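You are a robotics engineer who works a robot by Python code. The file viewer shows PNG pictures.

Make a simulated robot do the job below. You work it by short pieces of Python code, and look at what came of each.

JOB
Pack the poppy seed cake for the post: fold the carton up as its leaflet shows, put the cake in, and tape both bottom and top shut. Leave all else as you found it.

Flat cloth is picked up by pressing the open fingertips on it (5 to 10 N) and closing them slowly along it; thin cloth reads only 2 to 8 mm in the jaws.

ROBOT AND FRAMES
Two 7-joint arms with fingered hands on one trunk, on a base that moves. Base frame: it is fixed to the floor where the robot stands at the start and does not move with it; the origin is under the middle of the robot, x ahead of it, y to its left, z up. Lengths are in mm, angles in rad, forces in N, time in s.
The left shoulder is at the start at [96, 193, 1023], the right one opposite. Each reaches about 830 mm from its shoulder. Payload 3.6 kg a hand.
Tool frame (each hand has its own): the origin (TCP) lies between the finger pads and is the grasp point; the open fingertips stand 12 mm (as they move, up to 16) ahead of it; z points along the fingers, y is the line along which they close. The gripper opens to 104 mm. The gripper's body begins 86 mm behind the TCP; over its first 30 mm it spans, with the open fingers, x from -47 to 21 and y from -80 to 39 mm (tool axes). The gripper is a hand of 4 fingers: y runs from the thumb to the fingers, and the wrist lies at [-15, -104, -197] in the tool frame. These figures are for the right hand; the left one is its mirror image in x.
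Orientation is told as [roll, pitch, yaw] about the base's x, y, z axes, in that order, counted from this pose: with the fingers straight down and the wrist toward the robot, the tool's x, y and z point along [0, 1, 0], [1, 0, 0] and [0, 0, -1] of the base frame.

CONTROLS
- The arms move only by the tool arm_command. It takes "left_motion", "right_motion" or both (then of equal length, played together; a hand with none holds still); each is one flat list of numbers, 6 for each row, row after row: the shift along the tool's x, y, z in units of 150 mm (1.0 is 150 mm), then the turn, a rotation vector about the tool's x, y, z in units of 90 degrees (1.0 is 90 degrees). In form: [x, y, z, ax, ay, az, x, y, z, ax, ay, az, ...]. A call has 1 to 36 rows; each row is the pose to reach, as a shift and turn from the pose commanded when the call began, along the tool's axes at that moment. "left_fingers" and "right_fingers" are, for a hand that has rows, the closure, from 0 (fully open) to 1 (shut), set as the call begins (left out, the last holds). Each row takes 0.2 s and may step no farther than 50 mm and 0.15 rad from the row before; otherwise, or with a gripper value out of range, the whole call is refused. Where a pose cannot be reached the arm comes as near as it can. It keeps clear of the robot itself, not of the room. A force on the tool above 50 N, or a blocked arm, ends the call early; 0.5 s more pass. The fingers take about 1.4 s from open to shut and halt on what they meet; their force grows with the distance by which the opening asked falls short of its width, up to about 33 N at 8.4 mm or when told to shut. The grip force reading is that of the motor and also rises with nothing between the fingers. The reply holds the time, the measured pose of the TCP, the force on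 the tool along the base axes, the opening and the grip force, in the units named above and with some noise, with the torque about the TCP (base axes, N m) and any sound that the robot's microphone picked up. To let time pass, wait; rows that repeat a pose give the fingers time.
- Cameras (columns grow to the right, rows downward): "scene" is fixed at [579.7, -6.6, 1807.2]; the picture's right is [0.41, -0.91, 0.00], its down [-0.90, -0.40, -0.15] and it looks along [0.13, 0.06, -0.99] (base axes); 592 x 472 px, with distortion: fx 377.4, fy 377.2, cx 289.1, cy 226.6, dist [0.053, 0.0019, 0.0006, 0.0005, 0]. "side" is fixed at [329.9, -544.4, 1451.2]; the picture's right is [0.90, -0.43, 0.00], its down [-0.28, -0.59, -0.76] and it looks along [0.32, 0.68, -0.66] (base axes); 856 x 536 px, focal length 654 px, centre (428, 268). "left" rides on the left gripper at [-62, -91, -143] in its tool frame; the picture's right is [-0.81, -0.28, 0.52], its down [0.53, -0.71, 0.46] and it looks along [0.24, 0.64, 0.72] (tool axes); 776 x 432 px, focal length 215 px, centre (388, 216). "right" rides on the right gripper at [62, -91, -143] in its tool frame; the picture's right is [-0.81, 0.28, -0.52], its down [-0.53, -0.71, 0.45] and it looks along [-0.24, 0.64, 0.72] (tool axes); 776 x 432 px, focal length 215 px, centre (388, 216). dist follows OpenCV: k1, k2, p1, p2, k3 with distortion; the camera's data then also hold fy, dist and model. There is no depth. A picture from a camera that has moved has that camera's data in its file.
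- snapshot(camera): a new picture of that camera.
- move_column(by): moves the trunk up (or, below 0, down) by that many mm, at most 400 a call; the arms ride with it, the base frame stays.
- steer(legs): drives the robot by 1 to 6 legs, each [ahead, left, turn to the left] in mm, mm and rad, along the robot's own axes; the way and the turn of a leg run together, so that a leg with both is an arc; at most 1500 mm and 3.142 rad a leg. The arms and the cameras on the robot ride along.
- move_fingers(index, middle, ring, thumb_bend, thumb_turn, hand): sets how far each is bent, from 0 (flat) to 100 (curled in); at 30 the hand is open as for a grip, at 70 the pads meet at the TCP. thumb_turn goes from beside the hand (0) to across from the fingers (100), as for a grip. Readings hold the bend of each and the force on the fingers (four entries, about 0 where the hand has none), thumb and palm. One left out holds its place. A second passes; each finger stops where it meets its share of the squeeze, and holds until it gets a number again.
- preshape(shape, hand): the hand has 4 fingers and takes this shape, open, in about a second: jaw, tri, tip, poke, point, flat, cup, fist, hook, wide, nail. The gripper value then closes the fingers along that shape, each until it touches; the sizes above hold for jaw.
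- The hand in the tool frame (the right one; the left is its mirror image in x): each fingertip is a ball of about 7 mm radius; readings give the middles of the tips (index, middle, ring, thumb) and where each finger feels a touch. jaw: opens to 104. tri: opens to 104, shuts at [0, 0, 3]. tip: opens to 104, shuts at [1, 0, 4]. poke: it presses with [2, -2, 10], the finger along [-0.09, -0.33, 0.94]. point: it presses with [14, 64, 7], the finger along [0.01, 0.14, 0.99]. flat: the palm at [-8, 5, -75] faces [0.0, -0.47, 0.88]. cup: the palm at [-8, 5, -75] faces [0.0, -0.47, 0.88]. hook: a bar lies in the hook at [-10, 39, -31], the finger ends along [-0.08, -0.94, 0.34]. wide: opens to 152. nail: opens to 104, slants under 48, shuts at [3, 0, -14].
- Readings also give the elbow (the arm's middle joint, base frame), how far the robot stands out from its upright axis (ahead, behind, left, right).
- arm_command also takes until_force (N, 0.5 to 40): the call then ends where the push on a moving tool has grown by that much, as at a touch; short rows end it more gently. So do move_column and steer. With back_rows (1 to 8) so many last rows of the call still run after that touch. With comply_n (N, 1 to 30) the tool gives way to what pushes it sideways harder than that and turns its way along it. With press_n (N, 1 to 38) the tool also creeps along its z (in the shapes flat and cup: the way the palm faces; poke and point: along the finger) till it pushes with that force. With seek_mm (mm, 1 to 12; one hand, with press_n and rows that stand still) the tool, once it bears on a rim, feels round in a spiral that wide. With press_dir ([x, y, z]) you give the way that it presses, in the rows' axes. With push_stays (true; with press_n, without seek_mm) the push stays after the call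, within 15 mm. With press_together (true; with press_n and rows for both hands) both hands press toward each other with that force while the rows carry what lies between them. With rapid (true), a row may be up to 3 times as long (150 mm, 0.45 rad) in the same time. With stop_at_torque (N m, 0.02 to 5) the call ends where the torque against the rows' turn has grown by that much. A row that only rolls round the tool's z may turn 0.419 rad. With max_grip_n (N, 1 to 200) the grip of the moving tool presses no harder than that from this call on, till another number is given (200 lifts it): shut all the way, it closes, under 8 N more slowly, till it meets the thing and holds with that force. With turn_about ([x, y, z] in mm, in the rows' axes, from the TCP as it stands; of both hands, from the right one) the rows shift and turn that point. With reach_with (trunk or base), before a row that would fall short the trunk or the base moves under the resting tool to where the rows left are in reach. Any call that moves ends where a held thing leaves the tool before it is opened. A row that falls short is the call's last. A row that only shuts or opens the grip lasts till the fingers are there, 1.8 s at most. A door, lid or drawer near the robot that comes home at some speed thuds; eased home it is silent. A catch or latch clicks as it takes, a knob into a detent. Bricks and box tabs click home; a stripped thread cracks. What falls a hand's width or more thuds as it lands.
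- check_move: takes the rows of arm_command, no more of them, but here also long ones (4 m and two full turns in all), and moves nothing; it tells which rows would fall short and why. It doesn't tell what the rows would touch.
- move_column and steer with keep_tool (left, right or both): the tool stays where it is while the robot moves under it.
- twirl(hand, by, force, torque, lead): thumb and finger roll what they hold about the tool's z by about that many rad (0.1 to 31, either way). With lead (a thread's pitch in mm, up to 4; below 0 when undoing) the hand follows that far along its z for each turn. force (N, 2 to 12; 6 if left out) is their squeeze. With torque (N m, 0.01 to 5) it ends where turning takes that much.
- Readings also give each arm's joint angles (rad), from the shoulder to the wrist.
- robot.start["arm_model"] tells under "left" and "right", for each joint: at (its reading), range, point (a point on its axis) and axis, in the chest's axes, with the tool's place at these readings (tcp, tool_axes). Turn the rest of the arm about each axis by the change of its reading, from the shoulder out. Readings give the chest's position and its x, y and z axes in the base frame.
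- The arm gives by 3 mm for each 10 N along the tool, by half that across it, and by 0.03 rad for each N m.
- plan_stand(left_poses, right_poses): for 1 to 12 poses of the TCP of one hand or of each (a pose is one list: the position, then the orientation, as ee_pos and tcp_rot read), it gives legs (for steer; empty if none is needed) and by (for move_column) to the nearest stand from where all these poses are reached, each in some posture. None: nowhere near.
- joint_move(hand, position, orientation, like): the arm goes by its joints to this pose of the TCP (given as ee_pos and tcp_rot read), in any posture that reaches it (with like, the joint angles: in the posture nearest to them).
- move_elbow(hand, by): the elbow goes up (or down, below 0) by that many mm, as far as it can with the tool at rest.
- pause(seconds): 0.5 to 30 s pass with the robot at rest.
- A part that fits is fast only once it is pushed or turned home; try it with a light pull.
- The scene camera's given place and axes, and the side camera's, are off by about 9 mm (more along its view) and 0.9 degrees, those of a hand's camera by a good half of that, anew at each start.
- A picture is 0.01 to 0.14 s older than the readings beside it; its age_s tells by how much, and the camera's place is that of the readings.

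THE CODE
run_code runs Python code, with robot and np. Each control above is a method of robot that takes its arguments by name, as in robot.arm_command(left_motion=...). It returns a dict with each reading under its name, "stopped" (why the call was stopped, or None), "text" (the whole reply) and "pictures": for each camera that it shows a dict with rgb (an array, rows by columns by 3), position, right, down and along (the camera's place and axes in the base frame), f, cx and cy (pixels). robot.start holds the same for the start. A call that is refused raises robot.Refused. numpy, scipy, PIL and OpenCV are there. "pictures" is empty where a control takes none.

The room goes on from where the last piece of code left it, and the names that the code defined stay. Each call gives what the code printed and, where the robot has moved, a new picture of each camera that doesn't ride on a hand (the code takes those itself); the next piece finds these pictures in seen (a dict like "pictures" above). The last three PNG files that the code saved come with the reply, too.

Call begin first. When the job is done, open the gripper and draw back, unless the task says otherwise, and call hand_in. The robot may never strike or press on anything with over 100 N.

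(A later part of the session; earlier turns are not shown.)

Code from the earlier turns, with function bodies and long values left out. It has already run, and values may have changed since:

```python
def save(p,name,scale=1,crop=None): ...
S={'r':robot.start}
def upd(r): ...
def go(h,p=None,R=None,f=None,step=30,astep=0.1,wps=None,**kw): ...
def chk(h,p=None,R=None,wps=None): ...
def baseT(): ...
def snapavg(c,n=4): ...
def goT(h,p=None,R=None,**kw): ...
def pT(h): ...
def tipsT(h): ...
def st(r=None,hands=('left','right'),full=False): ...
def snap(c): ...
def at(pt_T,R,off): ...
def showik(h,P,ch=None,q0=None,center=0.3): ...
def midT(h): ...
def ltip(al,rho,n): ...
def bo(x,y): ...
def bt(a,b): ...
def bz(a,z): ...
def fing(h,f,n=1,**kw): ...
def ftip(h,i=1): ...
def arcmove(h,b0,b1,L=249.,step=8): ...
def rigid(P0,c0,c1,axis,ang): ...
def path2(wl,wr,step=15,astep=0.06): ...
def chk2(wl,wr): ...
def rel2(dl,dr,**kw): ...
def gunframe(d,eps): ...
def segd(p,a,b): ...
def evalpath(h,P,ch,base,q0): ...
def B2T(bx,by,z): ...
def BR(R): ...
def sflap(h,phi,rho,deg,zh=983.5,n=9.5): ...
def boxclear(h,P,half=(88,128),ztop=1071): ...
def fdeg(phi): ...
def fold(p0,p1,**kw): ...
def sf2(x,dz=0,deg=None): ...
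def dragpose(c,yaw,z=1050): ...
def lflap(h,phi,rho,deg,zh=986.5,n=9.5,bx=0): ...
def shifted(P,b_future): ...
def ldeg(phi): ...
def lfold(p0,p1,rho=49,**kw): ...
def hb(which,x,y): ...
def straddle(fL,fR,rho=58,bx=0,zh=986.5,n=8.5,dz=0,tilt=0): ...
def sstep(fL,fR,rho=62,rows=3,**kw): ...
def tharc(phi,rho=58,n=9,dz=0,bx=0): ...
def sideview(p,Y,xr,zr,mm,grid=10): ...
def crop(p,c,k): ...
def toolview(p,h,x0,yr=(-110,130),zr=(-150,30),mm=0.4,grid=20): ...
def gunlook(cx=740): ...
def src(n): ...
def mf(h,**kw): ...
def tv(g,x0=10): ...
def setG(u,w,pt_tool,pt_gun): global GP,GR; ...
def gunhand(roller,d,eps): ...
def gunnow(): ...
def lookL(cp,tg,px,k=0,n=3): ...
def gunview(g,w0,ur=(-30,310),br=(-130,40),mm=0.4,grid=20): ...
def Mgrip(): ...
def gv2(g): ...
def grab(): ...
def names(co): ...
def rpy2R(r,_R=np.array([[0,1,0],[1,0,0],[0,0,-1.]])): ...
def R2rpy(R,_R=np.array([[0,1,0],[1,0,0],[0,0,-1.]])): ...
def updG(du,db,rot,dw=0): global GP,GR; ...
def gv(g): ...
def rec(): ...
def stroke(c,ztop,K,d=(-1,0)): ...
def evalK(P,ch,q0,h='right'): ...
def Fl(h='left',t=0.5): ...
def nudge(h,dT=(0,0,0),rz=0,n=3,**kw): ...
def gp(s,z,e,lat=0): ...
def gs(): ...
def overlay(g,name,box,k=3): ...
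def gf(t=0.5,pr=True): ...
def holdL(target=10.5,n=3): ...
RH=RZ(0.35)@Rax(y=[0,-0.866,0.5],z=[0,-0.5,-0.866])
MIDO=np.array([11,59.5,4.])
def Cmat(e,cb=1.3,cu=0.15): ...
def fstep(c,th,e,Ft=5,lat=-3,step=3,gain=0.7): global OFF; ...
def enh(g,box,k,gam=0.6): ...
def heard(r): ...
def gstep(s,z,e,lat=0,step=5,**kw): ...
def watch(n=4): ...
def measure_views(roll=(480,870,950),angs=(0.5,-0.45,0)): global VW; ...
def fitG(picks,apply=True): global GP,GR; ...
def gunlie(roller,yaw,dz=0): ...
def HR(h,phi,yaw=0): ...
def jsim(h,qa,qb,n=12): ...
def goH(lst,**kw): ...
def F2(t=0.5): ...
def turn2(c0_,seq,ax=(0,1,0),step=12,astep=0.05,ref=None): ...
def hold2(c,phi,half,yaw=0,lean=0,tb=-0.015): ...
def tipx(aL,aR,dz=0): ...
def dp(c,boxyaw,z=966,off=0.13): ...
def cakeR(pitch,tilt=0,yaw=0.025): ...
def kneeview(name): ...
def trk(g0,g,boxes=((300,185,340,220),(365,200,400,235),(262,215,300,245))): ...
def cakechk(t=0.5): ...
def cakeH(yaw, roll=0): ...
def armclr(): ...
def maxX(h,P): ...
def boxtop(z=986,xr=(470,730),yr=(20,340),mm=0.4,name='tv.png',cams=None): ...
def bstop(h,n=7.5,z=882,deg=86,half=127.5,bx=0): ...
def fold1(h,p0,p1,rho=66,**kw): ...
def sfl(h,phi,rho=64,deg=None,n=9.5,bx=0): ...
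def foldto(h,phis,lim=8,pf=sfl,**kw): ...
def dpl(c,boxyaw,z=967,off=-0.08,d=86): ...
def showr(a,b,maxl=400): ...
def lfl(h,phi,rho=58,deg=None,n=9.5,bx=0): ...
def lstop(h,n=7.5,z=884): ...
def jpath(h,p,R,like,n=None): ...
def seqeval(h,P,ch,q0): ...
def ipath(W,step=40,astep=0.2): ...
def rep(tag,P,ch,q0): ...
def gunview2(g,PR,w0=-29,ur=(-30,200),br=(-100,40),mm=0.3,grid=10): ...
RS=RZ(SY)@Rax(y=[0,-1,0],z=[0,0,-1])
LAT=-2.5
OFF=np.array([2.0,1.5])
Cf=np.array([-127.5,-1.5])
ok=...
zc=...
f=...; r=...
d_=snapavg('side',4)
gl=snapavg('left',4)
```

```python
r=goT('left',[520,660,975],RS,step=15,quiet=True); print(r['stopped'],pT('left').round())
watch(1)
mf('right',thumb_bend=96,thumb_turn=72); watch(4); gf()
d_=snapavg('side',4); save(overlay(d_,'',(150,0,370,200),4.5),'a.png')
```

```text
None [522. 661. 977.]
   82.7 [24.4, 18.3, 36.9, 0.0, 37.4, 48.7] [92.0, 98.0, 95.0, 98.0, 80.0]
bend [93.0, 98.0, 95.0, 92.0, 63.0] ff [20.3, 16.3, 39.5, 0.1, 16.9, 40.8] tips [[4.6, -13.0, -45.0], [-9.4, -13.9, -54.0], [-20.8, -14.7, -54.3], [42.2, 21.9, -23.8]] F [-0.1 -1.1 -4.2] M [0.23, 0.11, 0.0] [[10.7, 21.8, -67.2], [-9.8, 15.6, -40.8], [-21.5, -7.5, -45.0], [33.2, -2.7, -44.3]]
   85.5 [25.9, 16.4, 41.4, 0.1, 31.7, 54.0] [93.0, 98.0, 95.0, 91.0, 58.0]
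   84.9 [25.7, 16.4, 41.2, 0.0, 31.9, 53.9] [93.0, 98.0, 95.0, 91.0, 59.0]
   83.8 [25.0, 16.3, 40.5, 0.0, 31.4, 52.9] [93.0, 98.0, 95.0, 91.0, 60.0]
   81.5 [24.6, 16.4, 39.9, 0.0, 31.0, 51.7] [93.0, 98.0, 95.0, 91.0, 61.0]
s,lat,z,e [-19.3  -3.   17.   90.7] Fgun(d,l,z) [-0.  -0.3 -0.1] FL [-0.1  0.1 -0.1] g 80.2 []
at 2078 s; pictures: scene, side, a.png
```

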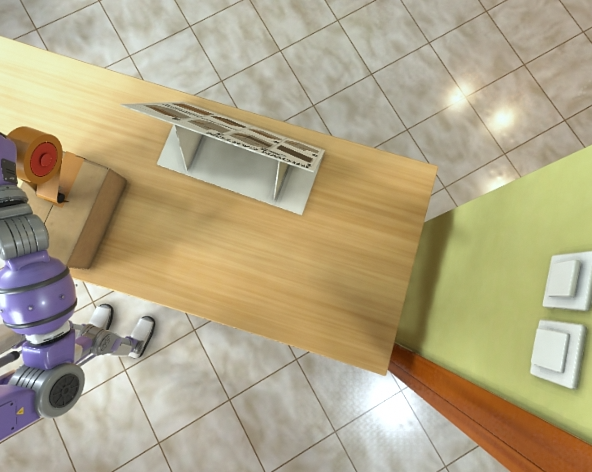

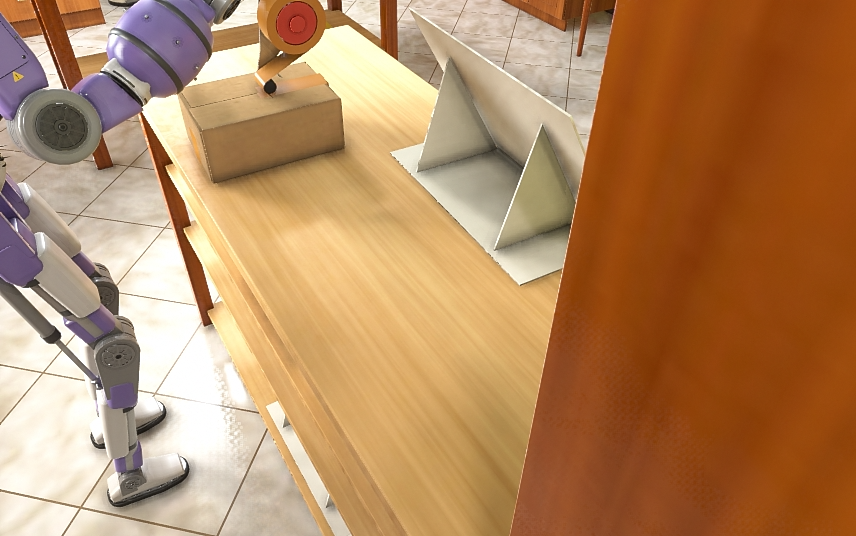

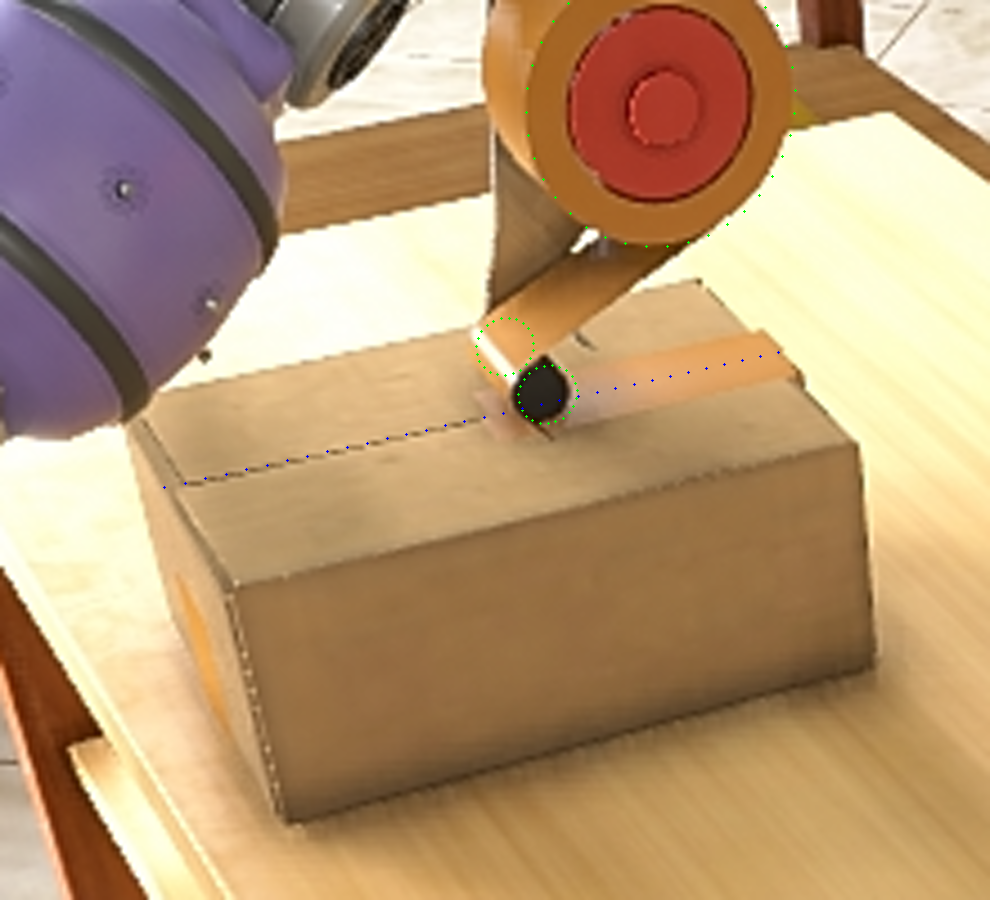

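```python
f=gstep(-20,13.5,90.5,lat=LAT,step=1.5)
mf('right',thumb_bend=80,thumb_turn=72); watch(2)
if S['r']['right_finger forces'][4]>3:
    mf('right',thumb_bend=68,thumb_turn=72); watch(2)
gf()
d_=snapavg('side',4); save(overlay(d_,'',(150,0,370,200),4.5),'a.png')
```

```text
s,lat,z,e [-21.3  -1.9  12.1  90.2] Fgun(d,l,z) [ 0.2 -0.1  0.7] FL [-0.   0.2 -0. ] g 78.3 []
bend [93.0, 98.0, 95.0, 81.0, 71.0] ff [15.0, 15.8, 36.4, 0.0, 0.1, 27.6] tips [[4.6, -13.0, -45.0], [-9.0, -15.4, -53.5], [-20.8, -14.7, -54.3], [39.9, 1.3, -7.5]] F [ 0.3  0.8 -0.3] M [0.04, 0.17, -0.02] [[10.0, 20.7, -66.3], [-9.7, 15.1, -40.8], [-22.1, -6.9, -44.8], None]
   47.1 [15.1, 15.8, 36.5, 0.0, 0.1, 27.6] [93.0, 98.0, 95.0, 81.0, 71.0]
   48.4 [14.9, 15.9, 36.5, 0.0, 0.1, 27.6] [93.0, 98.0, 95.0, 81.0, 71.0]
s,lat,z,e [-20.   -3.   12.4  90.5] Fgun(d,l,z) [-0.2  0.   3.5] FL [ 0.5 -0.2  0.1] g 47.8 []
at 2082 s; pictures: scene, side, a.png
```

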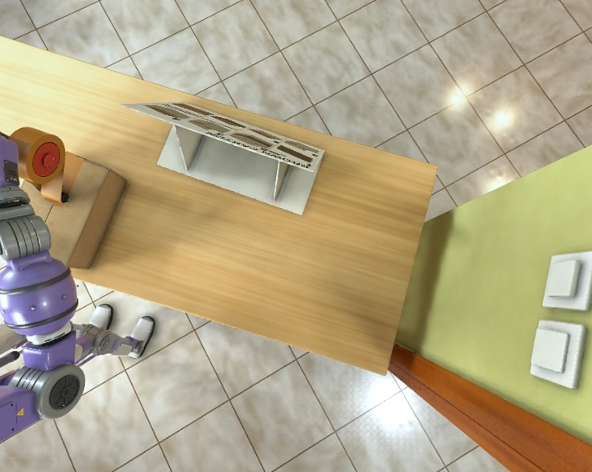

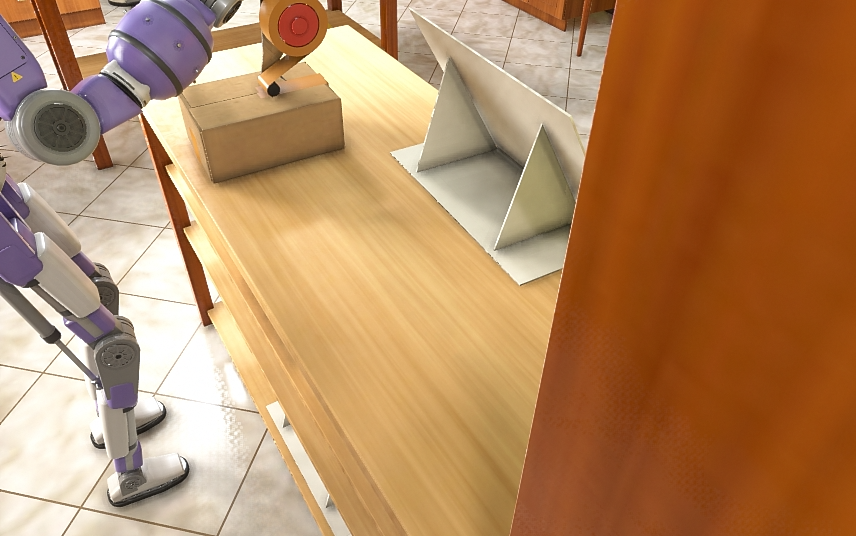

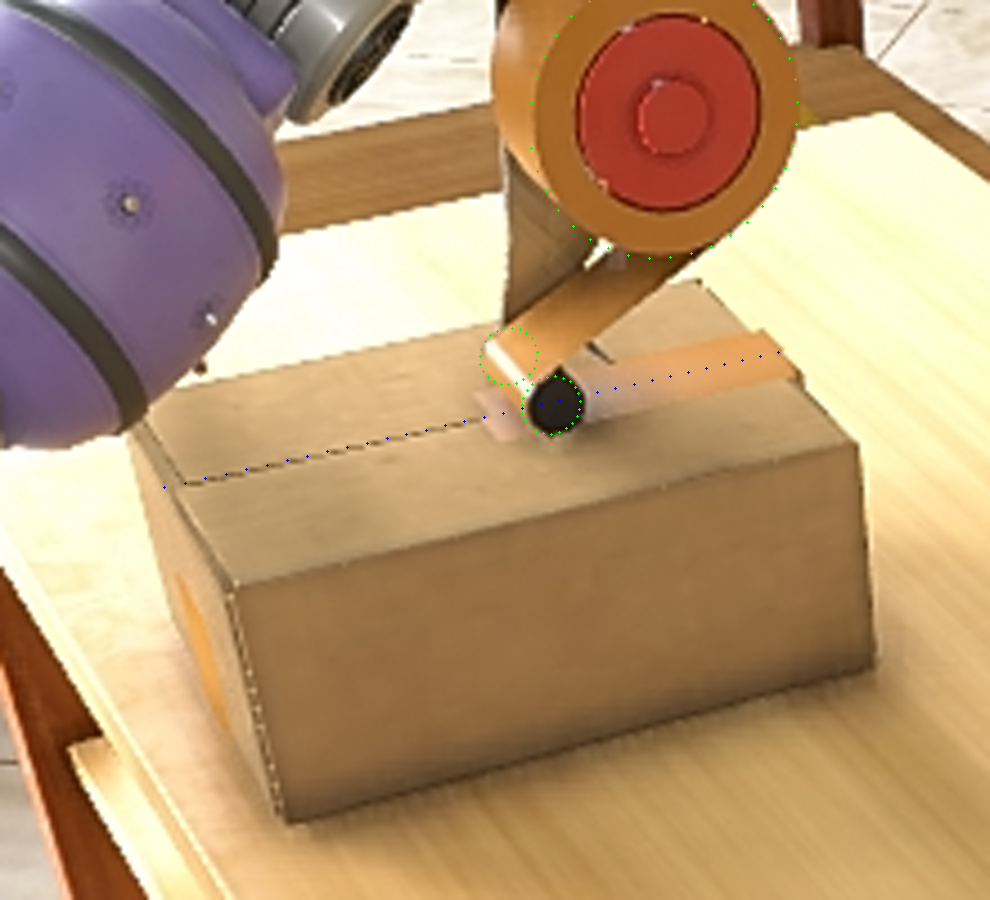

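```python
r=upd(robot.steer(legs=[[-75.,0.,0.]],keep_tool='right')); print(r['stopped'],baseT()); f=gf()
if not r['stopped'] and np.linalg.norm(f)<14:
    r=upd(robot.steer(legs=[[-75.,0.,0.]],keep_tool='right')); print(r['stopped'],baseT()); f=gf()
st(None,('left','right'),True)
d_=snapavg('side',4); save(overlay(d_,'',(150,0,370,200),4.5),'a.png')
```

```text
None [ 91.985 593.287   0.01 ]
s,lat,z,e [-20.2  -3.5  13.8  90.7] Fgun(d,l,z) [-0.1  0.3  2.4] FL [0.2 0.1 0.3] g 46.5 []
None [ 22.754 596.081   0.005]
s,lat,z,e [-19.9  -3.   15.   90.4] Fgun(d,l,z) [ 0.1 -0.1  0.1] FL [-0.1  0.4 -0.1] g 45.7 []
t 2087.3  baseT [ 23.16 596.13   0.  ] trunk [-536.0, 0.0]
  L pT [371.2 659.5 975.6] rpyT [ 0.003  0.008 -1.608] F [-0.1  0.4 -0.1] M [-0.02  0.04  0.01] gap 51.6 g 0.0 ff [0.1, 0.1, 0.0, 0.0, 0.1, 0.0]
     q [1.035, 0.799, -1.199, 1.918, 1.499, -1.082, -0.682] elbowT [ 218.  995. 1180.] tips [[-6.5, 32.8, 3.7], [10.5, 32.7, 4.3], [26.9, 33.2, 0.2], [0.4, -34.2, 3.1]] [50.0, 50.0, 50.0, 50.0, 100.0]
  R pT [ 659.4  576.1 1152.1] rpyT [ 1.596 -0.057 -0.184] F [-0.1 -0.  -4.1] M [0.21 0.05 0.01] gap 38.8 g 45.7 ff [13.4, 15.4, 36.5, 0.0, 0.0, 26.1]
     q [0.785, 0.171, -0.262, 1.182, 1.614, -0.579, 0.311] elbowT [ 239.  355. 1088.] tips [[5.4, -13.2, -45.7], [-9.0, -15.4, -53.5], [-20.8, -14.7, -54.3], [40.7, 1.6, -7.3]] [93.0, 98.0, 95.0, 81.0, 71.0]
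   right_touch : [[9.2, 21.1, -65.5], [-9.9, 15.8, -41.3], [-21.5, -6.3, -44.5], None]
   stops so far : 6
at 2087 s; pictures: scene, side, a.png
```

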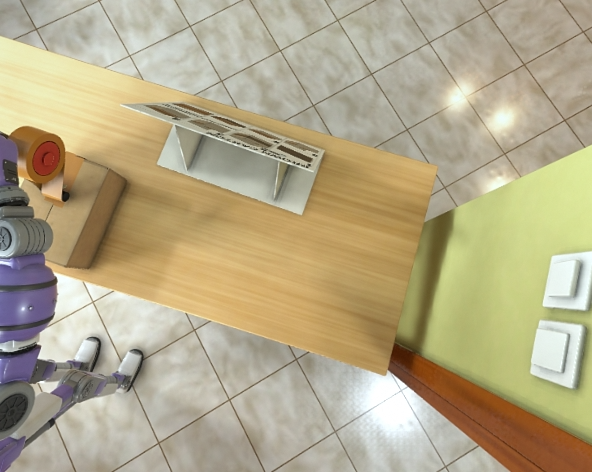

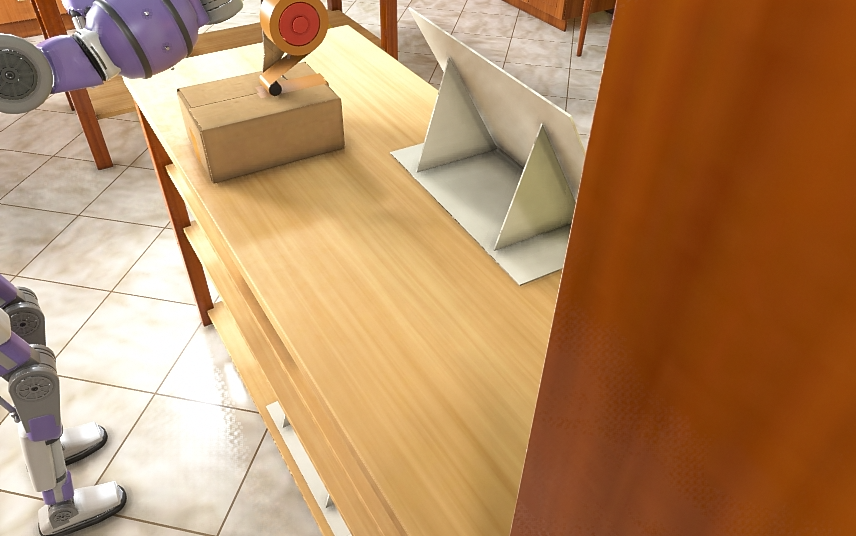

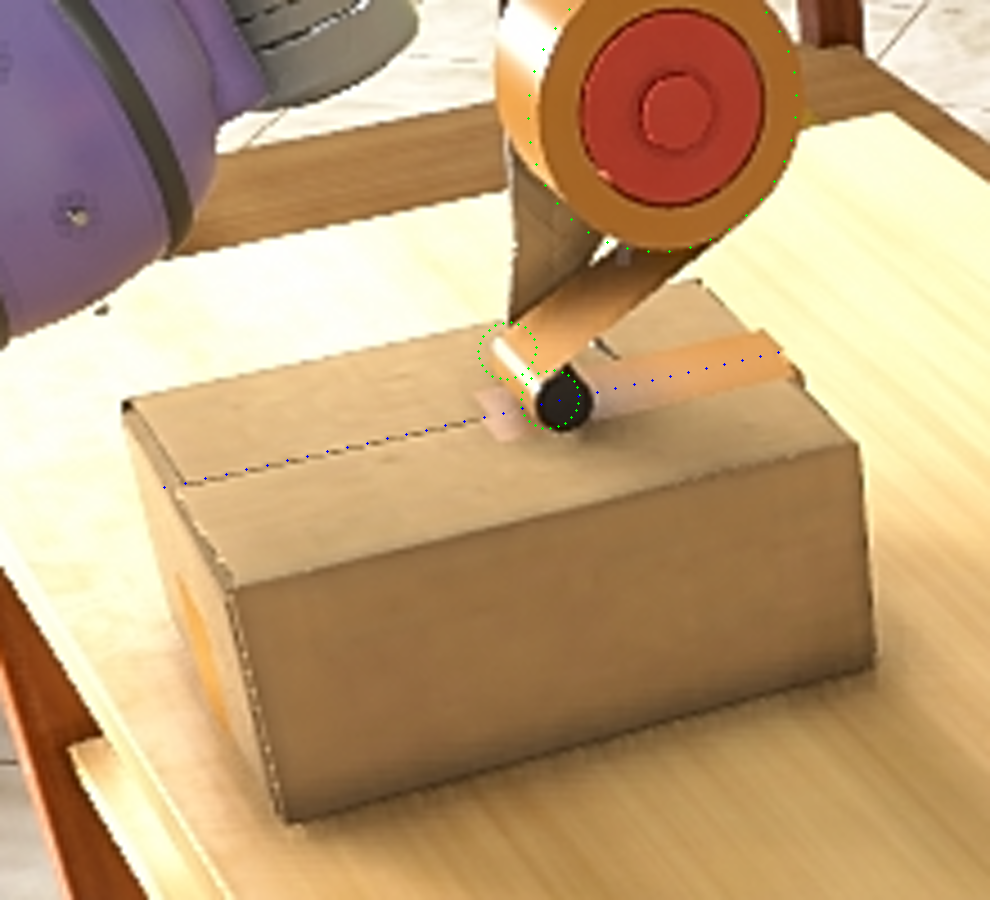

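```python
f=gstep(-20,13.5,90.3,lat=LAT,step=1.5)
mf('right',thumb_bend=100,thumb_turn=72); watch(4); gf()
d_=snapavg('side',4); save(overlay(d_,'',(150,0,370,200),4.5),'a.png')
gl=snapavg('left',4); save(overlay(gl,'',(100,150,500,432),2.5),'left.png')
```

```text
s,lat,z,e [-20.6  -2.8  16.6  90.4] Fgun(d,l,z) [-0.1 -0.1 -0.3] FL [0.4 0.2 0.3] g 45.7 []
bend [93.0, 98.0, 95.0, 96.0, 79.0] ff [16.1, 17.2, 34.8, 0.1, 24.3, 35.3] tips [[5.2, -13.2, -44.9], [-9.0, -15.4, -53.5], [-20.8, -14.7, -54.3], [26.9, 25.6, -21.5]] F [ 0.3  0.8 -3.7] M [0.23, 0.11, 0.02] [[10.3, 20.8, -67.2], [-9.7, 15.9, -40.7], [-22.7, -7.6, -44.4], [20.2, -3.9, -43.9]]
   64.2 [16.1, 17.3, 34.8, 0.0, 24.2, 35.4] [93.0, 98.0, 95.0, 96.0, 79.0]
   64.2 [16.2, 17.3, 34.8, 0.0, 24.2, 35.4] [93.0, 98.0, 95.0, 96.0, 79.0]
   64.4 [16.1, 17.3, 34.7, 0.0, 24.1, 35.3] [93.0, 98.0, 95.0, 96.0, 79.0]
   64.1 [16.1, 17.3, 34.9, 0.1, 24.2, 35.3] [93.0, 98.0, 95.0, 96.0, 79.0]
s,lat,z,e [-20.5  -2.9  15.2  90.4] Fgun(d,l,z) [-0.3 -0.1  0.5] FL [ 0.2 -0.  -0.3] g 63.5 []
at 2093 s; pictures: scene, side, a.png, left.png
```

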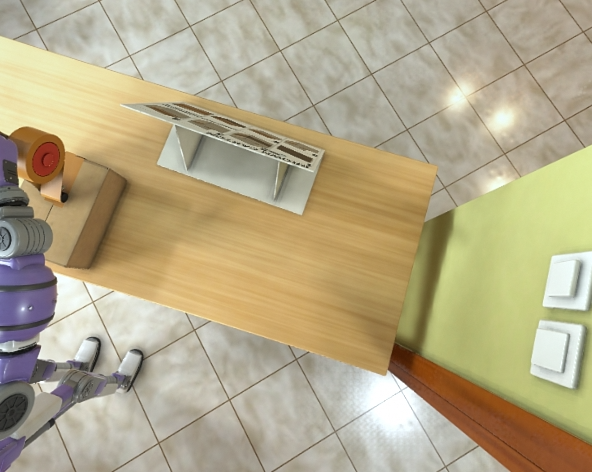

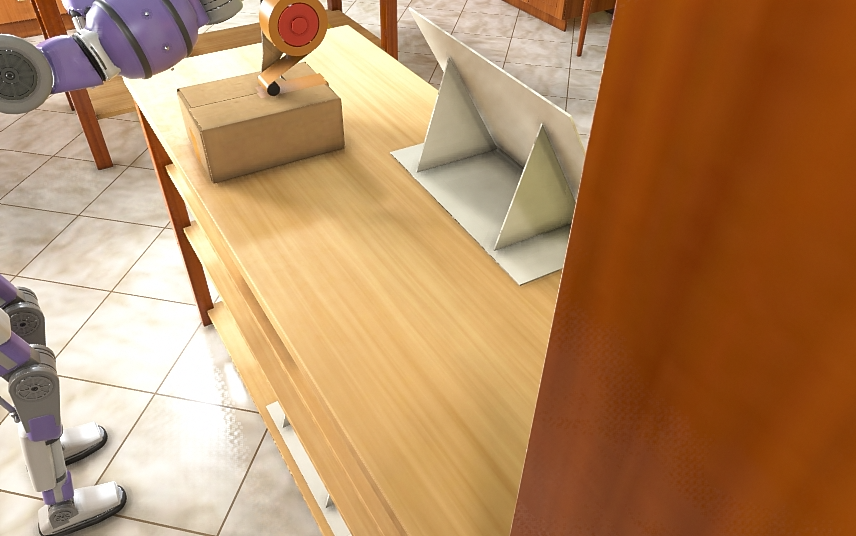

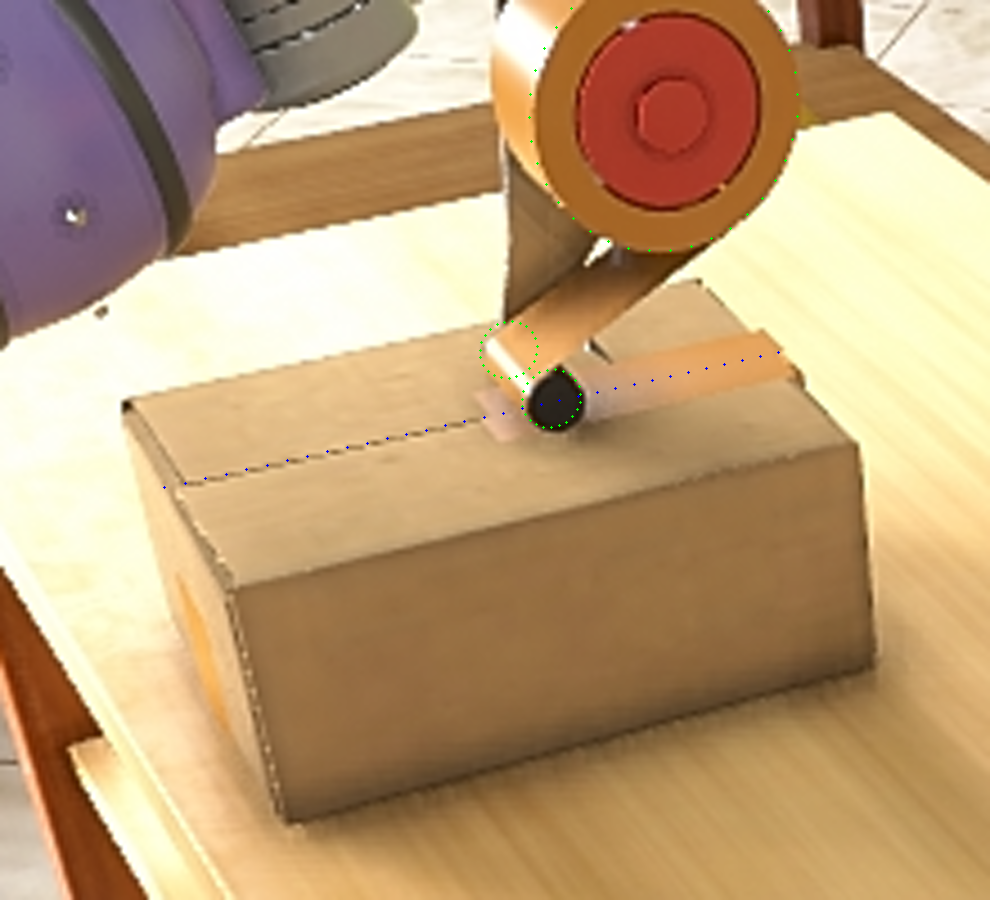

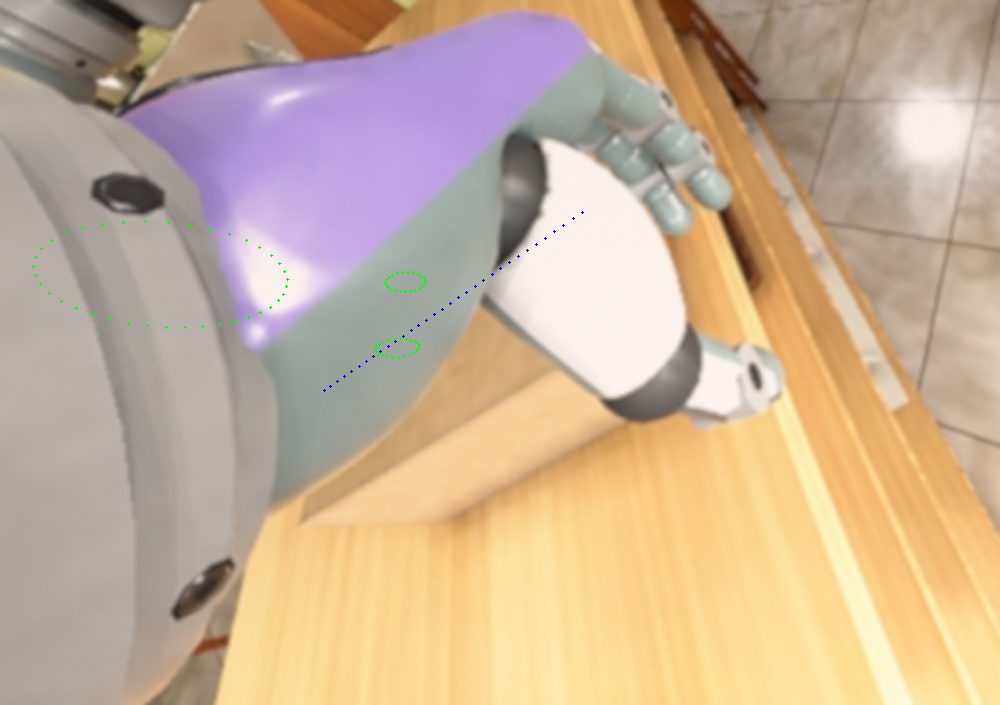

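```python
goT('left',[400,715,965],RS,step=15,quiet=True)
zc=13.3
for i in range(3):
    f=gstep(-20,zc,90,lat=LAT,step=1)
    if f[2]>4.5: break
    zc=min(zc,gs()[2])-1.0
zc=gs()[2]+np.clip((f[2]-6)*0.3,-1.5,1.5)
for s,e in ((-6,88),(8,84),(24,79),(40,74),(56,68),(72,62),(88,56)):
    f=gstep(s,zc,e,lat=LAT,step=3)
    c=0.3+2.0*np.cos(np.radians(e))**2
    zc=0.5*(zc+gs()[2])+np.clip((f[2]-6.3)*c*0.8,-2.5,2)
    if np.linalg.norm(f)>13: break
d_=snapavg('side',4); save(overlay(d_,'',(130,0,370,200),4.3),'a.png'); st(None,['right'],True)
```

```text
s,lat,z,e [-18.7  -2.8  13.7  90.1] Fgun(d,l,z) [-0.2  0.4  3.4] FL [ 0.2  0.2 -0.3] g 63.9 []
s,lat,z,e [-20.6  -4.6  13.2  89.8] Fgun(d,l,z) [-0.1  0.7  7.2] FL [0.1 0.  0. ] g 64.6 []
s,lat,z,e [-6.4 -4.3 13.8 87.9] Fgun(d,l,z) [-1.  -0.3  7.2] FL [-0.3  0.2 -0. ] g 64.5 []
  -> None ['heard: rip']
s,lat,z,e [ 5.9 -0.5 13.7 83.9] Fgun(d,l,z) [-0.2  0.1  2. ] FL [0.2 0.  0.1] g 63.9 []
  -> None ['heard: rip']
s,lat,z,e [24.9 -3.1 13.  78.8] Fgun(d,l,z) [ 0.  -0.3  5.5] FL [ 0.5 -0.2  0.4] g 64.4 []
s,lat,z,e [40.5 -2.1 13.5 74.2] Fgun(d,l,z) [-0.8  0.1  4.5] FL [0.1 0.2 0.3] g 64.9 []
  -> None ['heard: rip']
s,lat,z,e [56.7 -2.8 12.3 68.1] Fgun(d,l,z) [-0.5  0.1  4.6] FL [-0.2  0.1 -0.1] g 65.0 []
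  -> None ['heard: rip']
s,lat,z,e [69.4 -2.  12.4 61.5] Fgun(d,l,z) [-0.3  0.2  5.4] FL [ 0.3  0.1 -0.1] g 64.9 []
  -> None ['heard: rip']
s,lat,z,e [88.4 -1.5 10.2 56. ] Fgun(d,l,z) [-0.5 -0.7  4.2] FL [-0.2  0.  -0.2] g 65.3 []
t 2119.6  baseT [ 23.06 596.15   0.  ] trunk [-536.0, 0.0]
  R pT [ 413.4  586.1 1128.3] rpyT [ 1.702 -0.65  -0.223] F [ 0.4 -0.7 -0. ] M [-0.1  -0.14  0.02] gap 34.6 g 65.3 ff [15.6, 16.8, 36.3, 0.0, 26.1, 35.4]
     q [0.042, 0.171, -0.159, 1.873, 2.232, -0.668, -0.768] elbowT [  31.  352. 1005.] tips [[5.2, -13.2, -44.9], [-8.7, -14.5, -53.5], [-21.6, -14.2, -52.2], [25.4, 24.4, -21.3]] [93.0, 98.0, 95.0, 96.0, 79.0]
   right_touch : [[9.7, 21.9, -67.1], [-9.4, 15.7, -40.6], [-22.1, -6.8, -45.3], [18.9, -3.0, -44.0]]
   stops so far : 6
at 2120 s; pictures: scene, side, a.png
```

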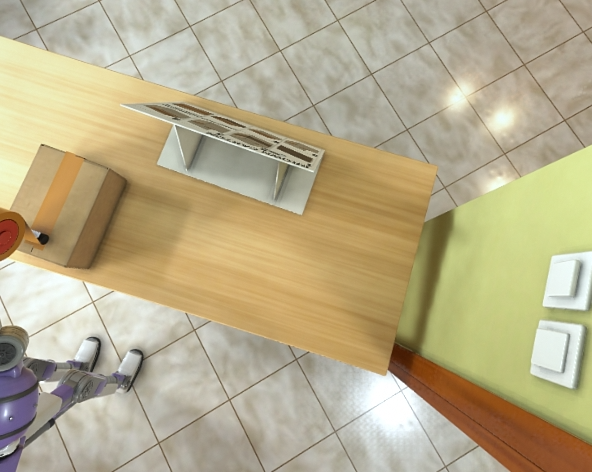

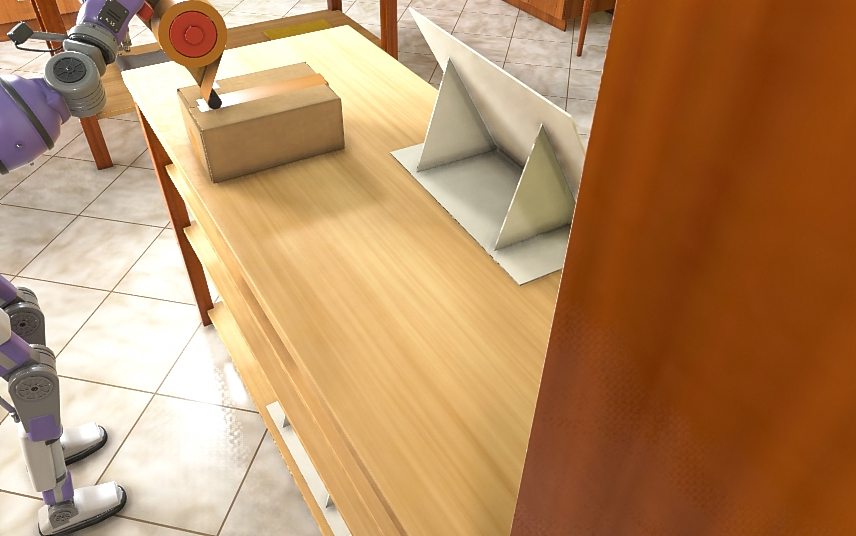

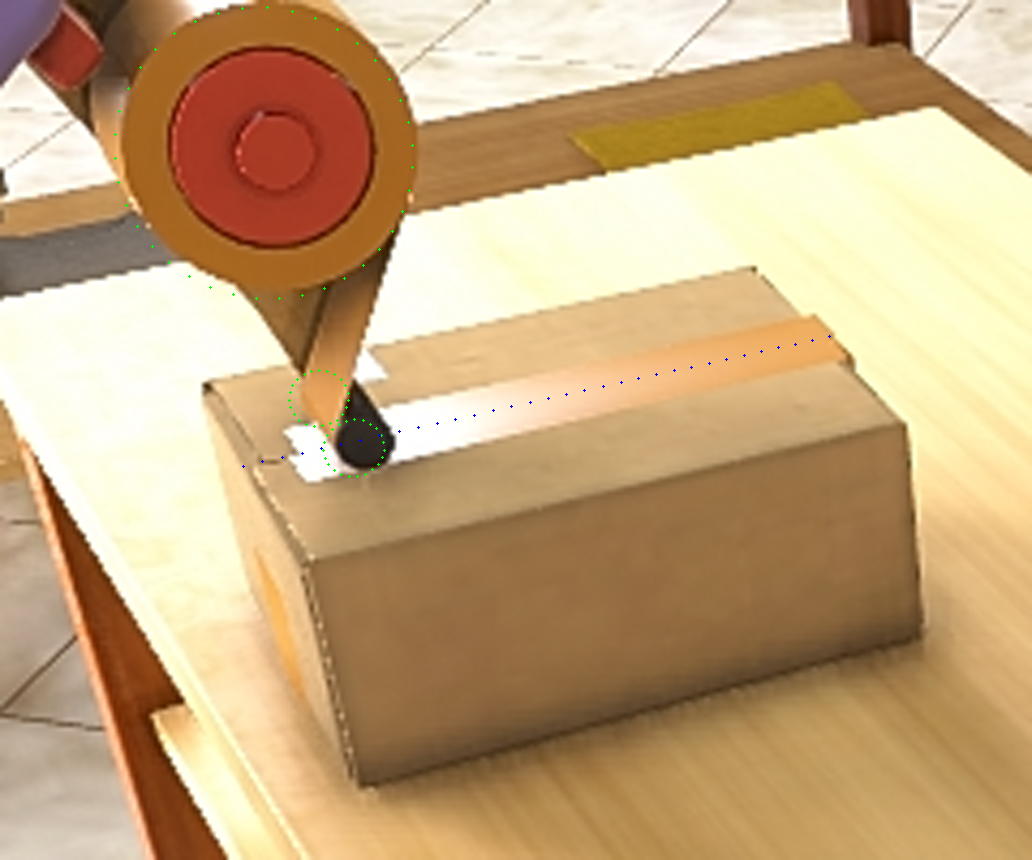

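```python
tip=np.array([578,541,938.])
W=[at(tip+[-30,90,25],RH,MIDO),at(tip,RH,MIDO)]
print(chk('left',wps=W)[:50]); showik('left',W)
go('left',wps=W,f=0.0,step=20,quiet=True); gf()
for z in (918,913,910,907,905,903):
    go('left',*at([578,541,z],RH,MIDO),step=3,quiet=True); F=Fl()
    if F[2]>8: break
print(tipsT('left').round(1).tolist()); gf()
gl=snapavg('left',4); save(overlay(gl,'',(330,80,610,340),3),'left.png')
d_=snapavg('side',4); save(overlay(d_,'',(130,0,370,200),4.3),'a.png')
```

```text
every row is in reach
left fingertips at the last 
l err 0.0 0.0 q [ 0.64  0.46 -0.48  1.24  1.71 -1.03 -1.32] elb [ 185.  914. 1080.] wr [ 468.  860. 1055.]
l err 0.0 0.0 q [ 0.74  0.21 -0.52  0.99  1.59 -0.96 -1.38] elb [ 222.  839. 1079.] wr [ 498.  770. 1030.]
s,lat,z,e [88.4 -1.4 10.2 56. ] Fgun(d,l,z) [ 0.1 -0.2  4.9] FL [-0.3  0.2  0.1] g 64.4 []
l [550.8 590.6 891.7] F [-0.2  0.1  0.1] M [-0.02 -0.02  0.05] [0.0, 0.0, 0.0, 0.0, 0.1, 0.0]
l [547.  586.3 886. ] F [-0.1 -0.1 -0.4] M [ 0.    0.01 -0.02] [0.0, 0.0, 0.1, 0.0, 0.0, 0.1]
l [550.6 587.5 883.7] F [-0.3 -0.3  1.1] M [-0.06 -0.04  0.02] [0.1, 1.1, 0.0, 0.0, 0.1, 0.0]
l [548.6 588.6 882.8] F [ 0.5 -0.5  3. ] M [-0.19 -0.06 -0.04] [1.8, 2.5, 0.0, 0.1, 0.0, 0.1]
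l [550.5 585.9 883.3] F [-1.   0.7  9.8] M [-0.47 -0.22  0.04] [5.9, 4.6, 0.0, 0.1, 0.0, 0.0]
[[562.0, 537.6, 908.9], [578.4, 541.2, 909.8], [593.1, 548.1, 913.7], [533.6, 632.2, 850.8]]
s,lat,z,e [88.7 -2.3 10.8 56. ] Fgun(d,l,z) [-0.1 -0.1  4.3] FL [-0.1 -0.6 11. ] g 65.3 []
at 2133 s; pictures: scene, side, left.png, a.png
```

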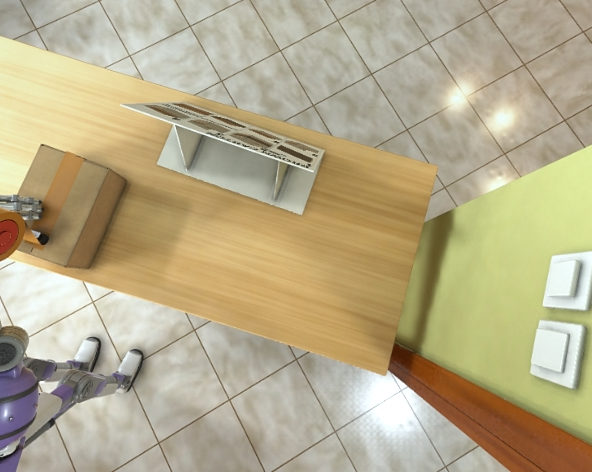

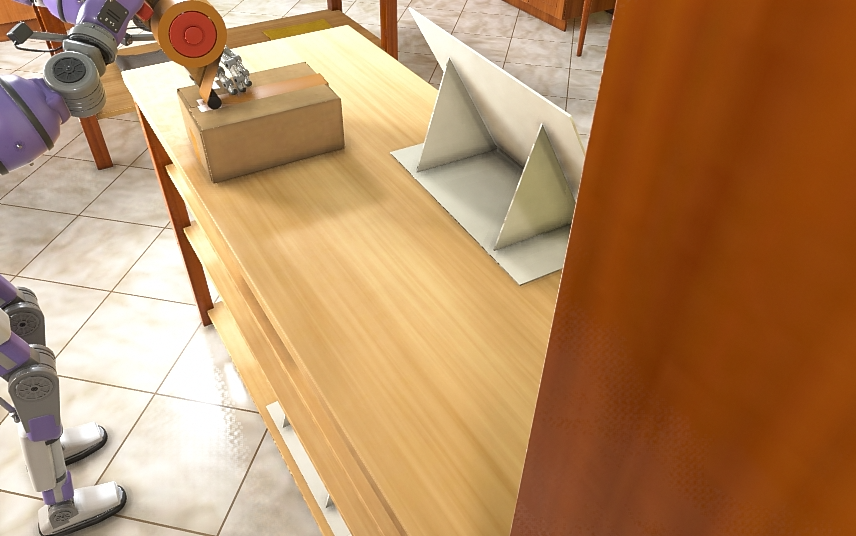

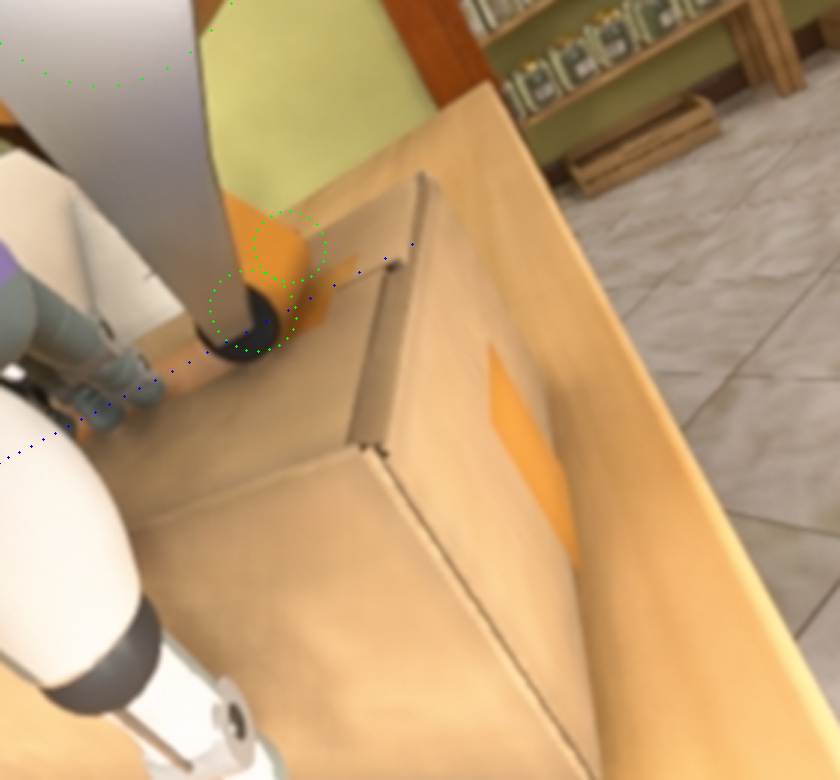

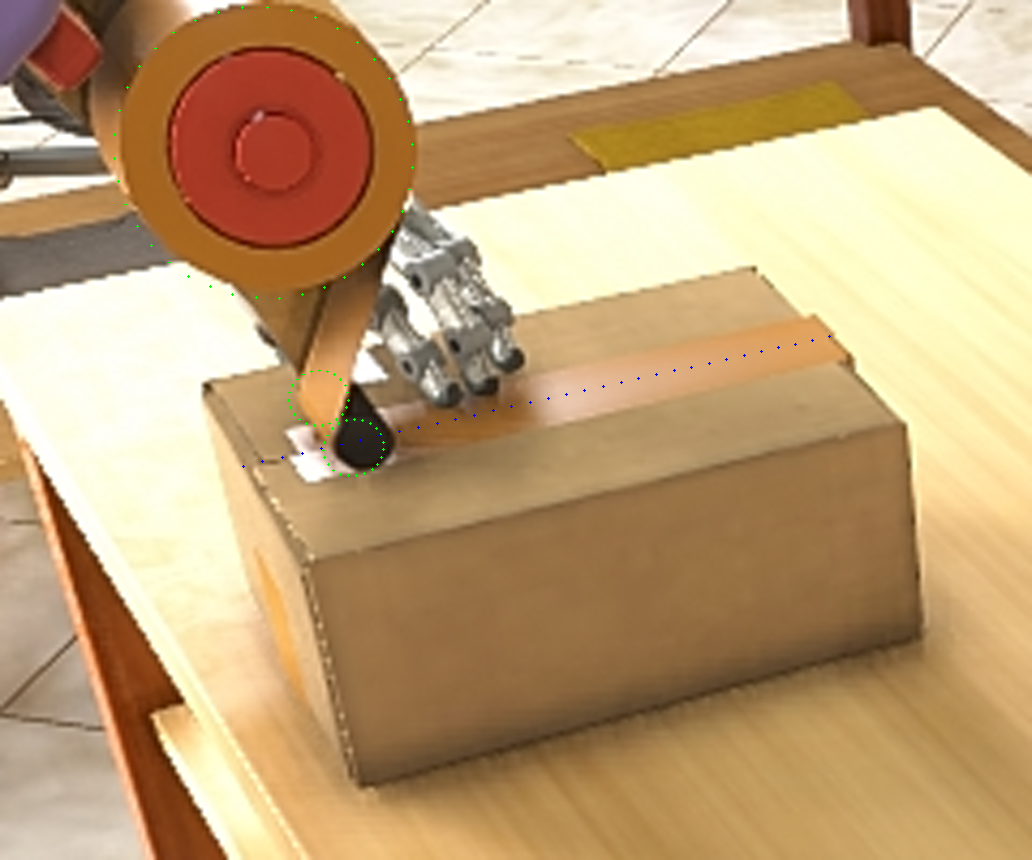

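```python
OFF=np.array([0.7,0.8]); ok=True
for s,e in ((100,51),(112,46),(121,42)):
    f=fstep((s,12),0,e,5.5,lat=LAT); print('     OFF',OFF.round(1))
Cn=np.array([126.5,-2.0])
for th,e in ((10,40),(25,38.5),(40,37.5),(55,36.5),(70,35.5),(85,35)):
    f=fstep(Cn+13.5*np.array([np.sin(np.radians(th)),np.cos(np.radians(th))]),th,e,5,lat=LAT,step=1.5); print('     OFF',OFF.round(1))
    if np.linalg.norm(f)>10: ok=False; break
gl=snapavg('left',4); save(overlay(gl,'',(330,80,610,340),3),'left.png')
d_=snapavg('side',4); save(overlay(d_,'',(100,0,340,200),4.3),'a.png'); st(None,['right'],True)
```

```text
s,lat,z,e [105.1  -4.3   9.3  51.2] Fgun(d,l,z) [0.1 0.5 4.7] FL [ 0.  -1.3  9.3] g 65.6 []
     OFF [0.7 0.3]
  -> None ['heard: rip']
s,lat,z,e [113.6   0.    9.7  45.7] Fgun(d,l,z) [-0.3 -0.   4.4] FL [ 0.2 -1.2  9.1] g 65.3 []
     OFF [ 0.7 -0. ]
s,lat,z,e [124.3  -1.6   6.2  41.7] Fgun(d,l,z) [-0.5 -0.   4.7] FL [-0.1 -0.8  9.4] g 65.8 []
     OFF [ 0.7 -1. ]
s,lat,z,e [137.7  -3.    3.5  41.5] Fgun(d,l,z) [ 2.5 -0.2  3.6] FL [-0.2 -1.1  9.7] g 66.7 []
     OFF [ 0.5 -2.3]
s,lat,z,e [134.5  -3.6   5.1  38.9] Fgun(d,l,z) [5.5 0.3 6.6] FL [ 0.7 -1.2  9.2] g 67.7 []
     OFF [ 1.1 -0.9]
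s,lat,z,e [135.8   0.    4.6  37.3] Fgun(d,l,z) [ 1.2 -0.3  2. ] FL [ 0.2 -0.6  9.6] g 67.2 []
     OFF [ 0.3 -1.9]
s,lat,z,e [137.6  -4.2   3.9  36.3] Fgun(d,l,z) [2.7 0.5 3.4] FL [ 0.4 -1.1  9.2] g 66.4 []
     OFF [ 0.2 -2. ]
  -> None ['heard: rip']
s,lat,z,e [137.5  -0.9   0.9  35.7] Fgun(d,l,z) [ 1.  -0.2  0.3] FL [-0.8 -0.2  9.7] g 73.0 []
     OFF [-1.2 -2.5]
s,lat,z,e [137.3  -1.5  -1.6  35.3] Fgun(d,l,z) [ 0.7 -0.4 -0.1] FL [-0.4 -0.9  9.6] g 73.2 []
     OFF [-3.  -2.6]
t 2157.2  baseT [ 23.06 596.15   0.  ] trunk [-536.0, 0.0]
  R pT [ 295.7  589.2 1067.9] rpyT [ 1.836 -1.    -0.325] F [-0.7 -0.4 -4.3] M [ 0.26  0.57 -0.09] gap 35.6 g 73.2 ff [23.2, 16.1, 37.3, 0.1, 26.4, 43.2]
     q [-0.206, 0.031, -0.058, 1.77, 2.379, -1.206, -1.333] elbowT [ -45.  394. 1008.] tips [[5.4, -12.0, -44.3], [-9.0, -15.4, -53.9], [-19.2, -15.0, -54.5], [29.9, 26.1, -21.9]] [93.0, 98.0, 95.0, 97.0, 78.0]
   left_touch : [[-6.4, 53.5, 6.5], [10.8, 55.6, 9.9], None, None]
   right_touch : [[10.8, 22.0, -68.9], [-10.2, 16.0, -42.3], [-23.0, -8.2, -45.7], [21.2, -3.1, -43.3]]
   stops so far : 6
at 2158 s; pictures: scene, side, left.png, a.png
```

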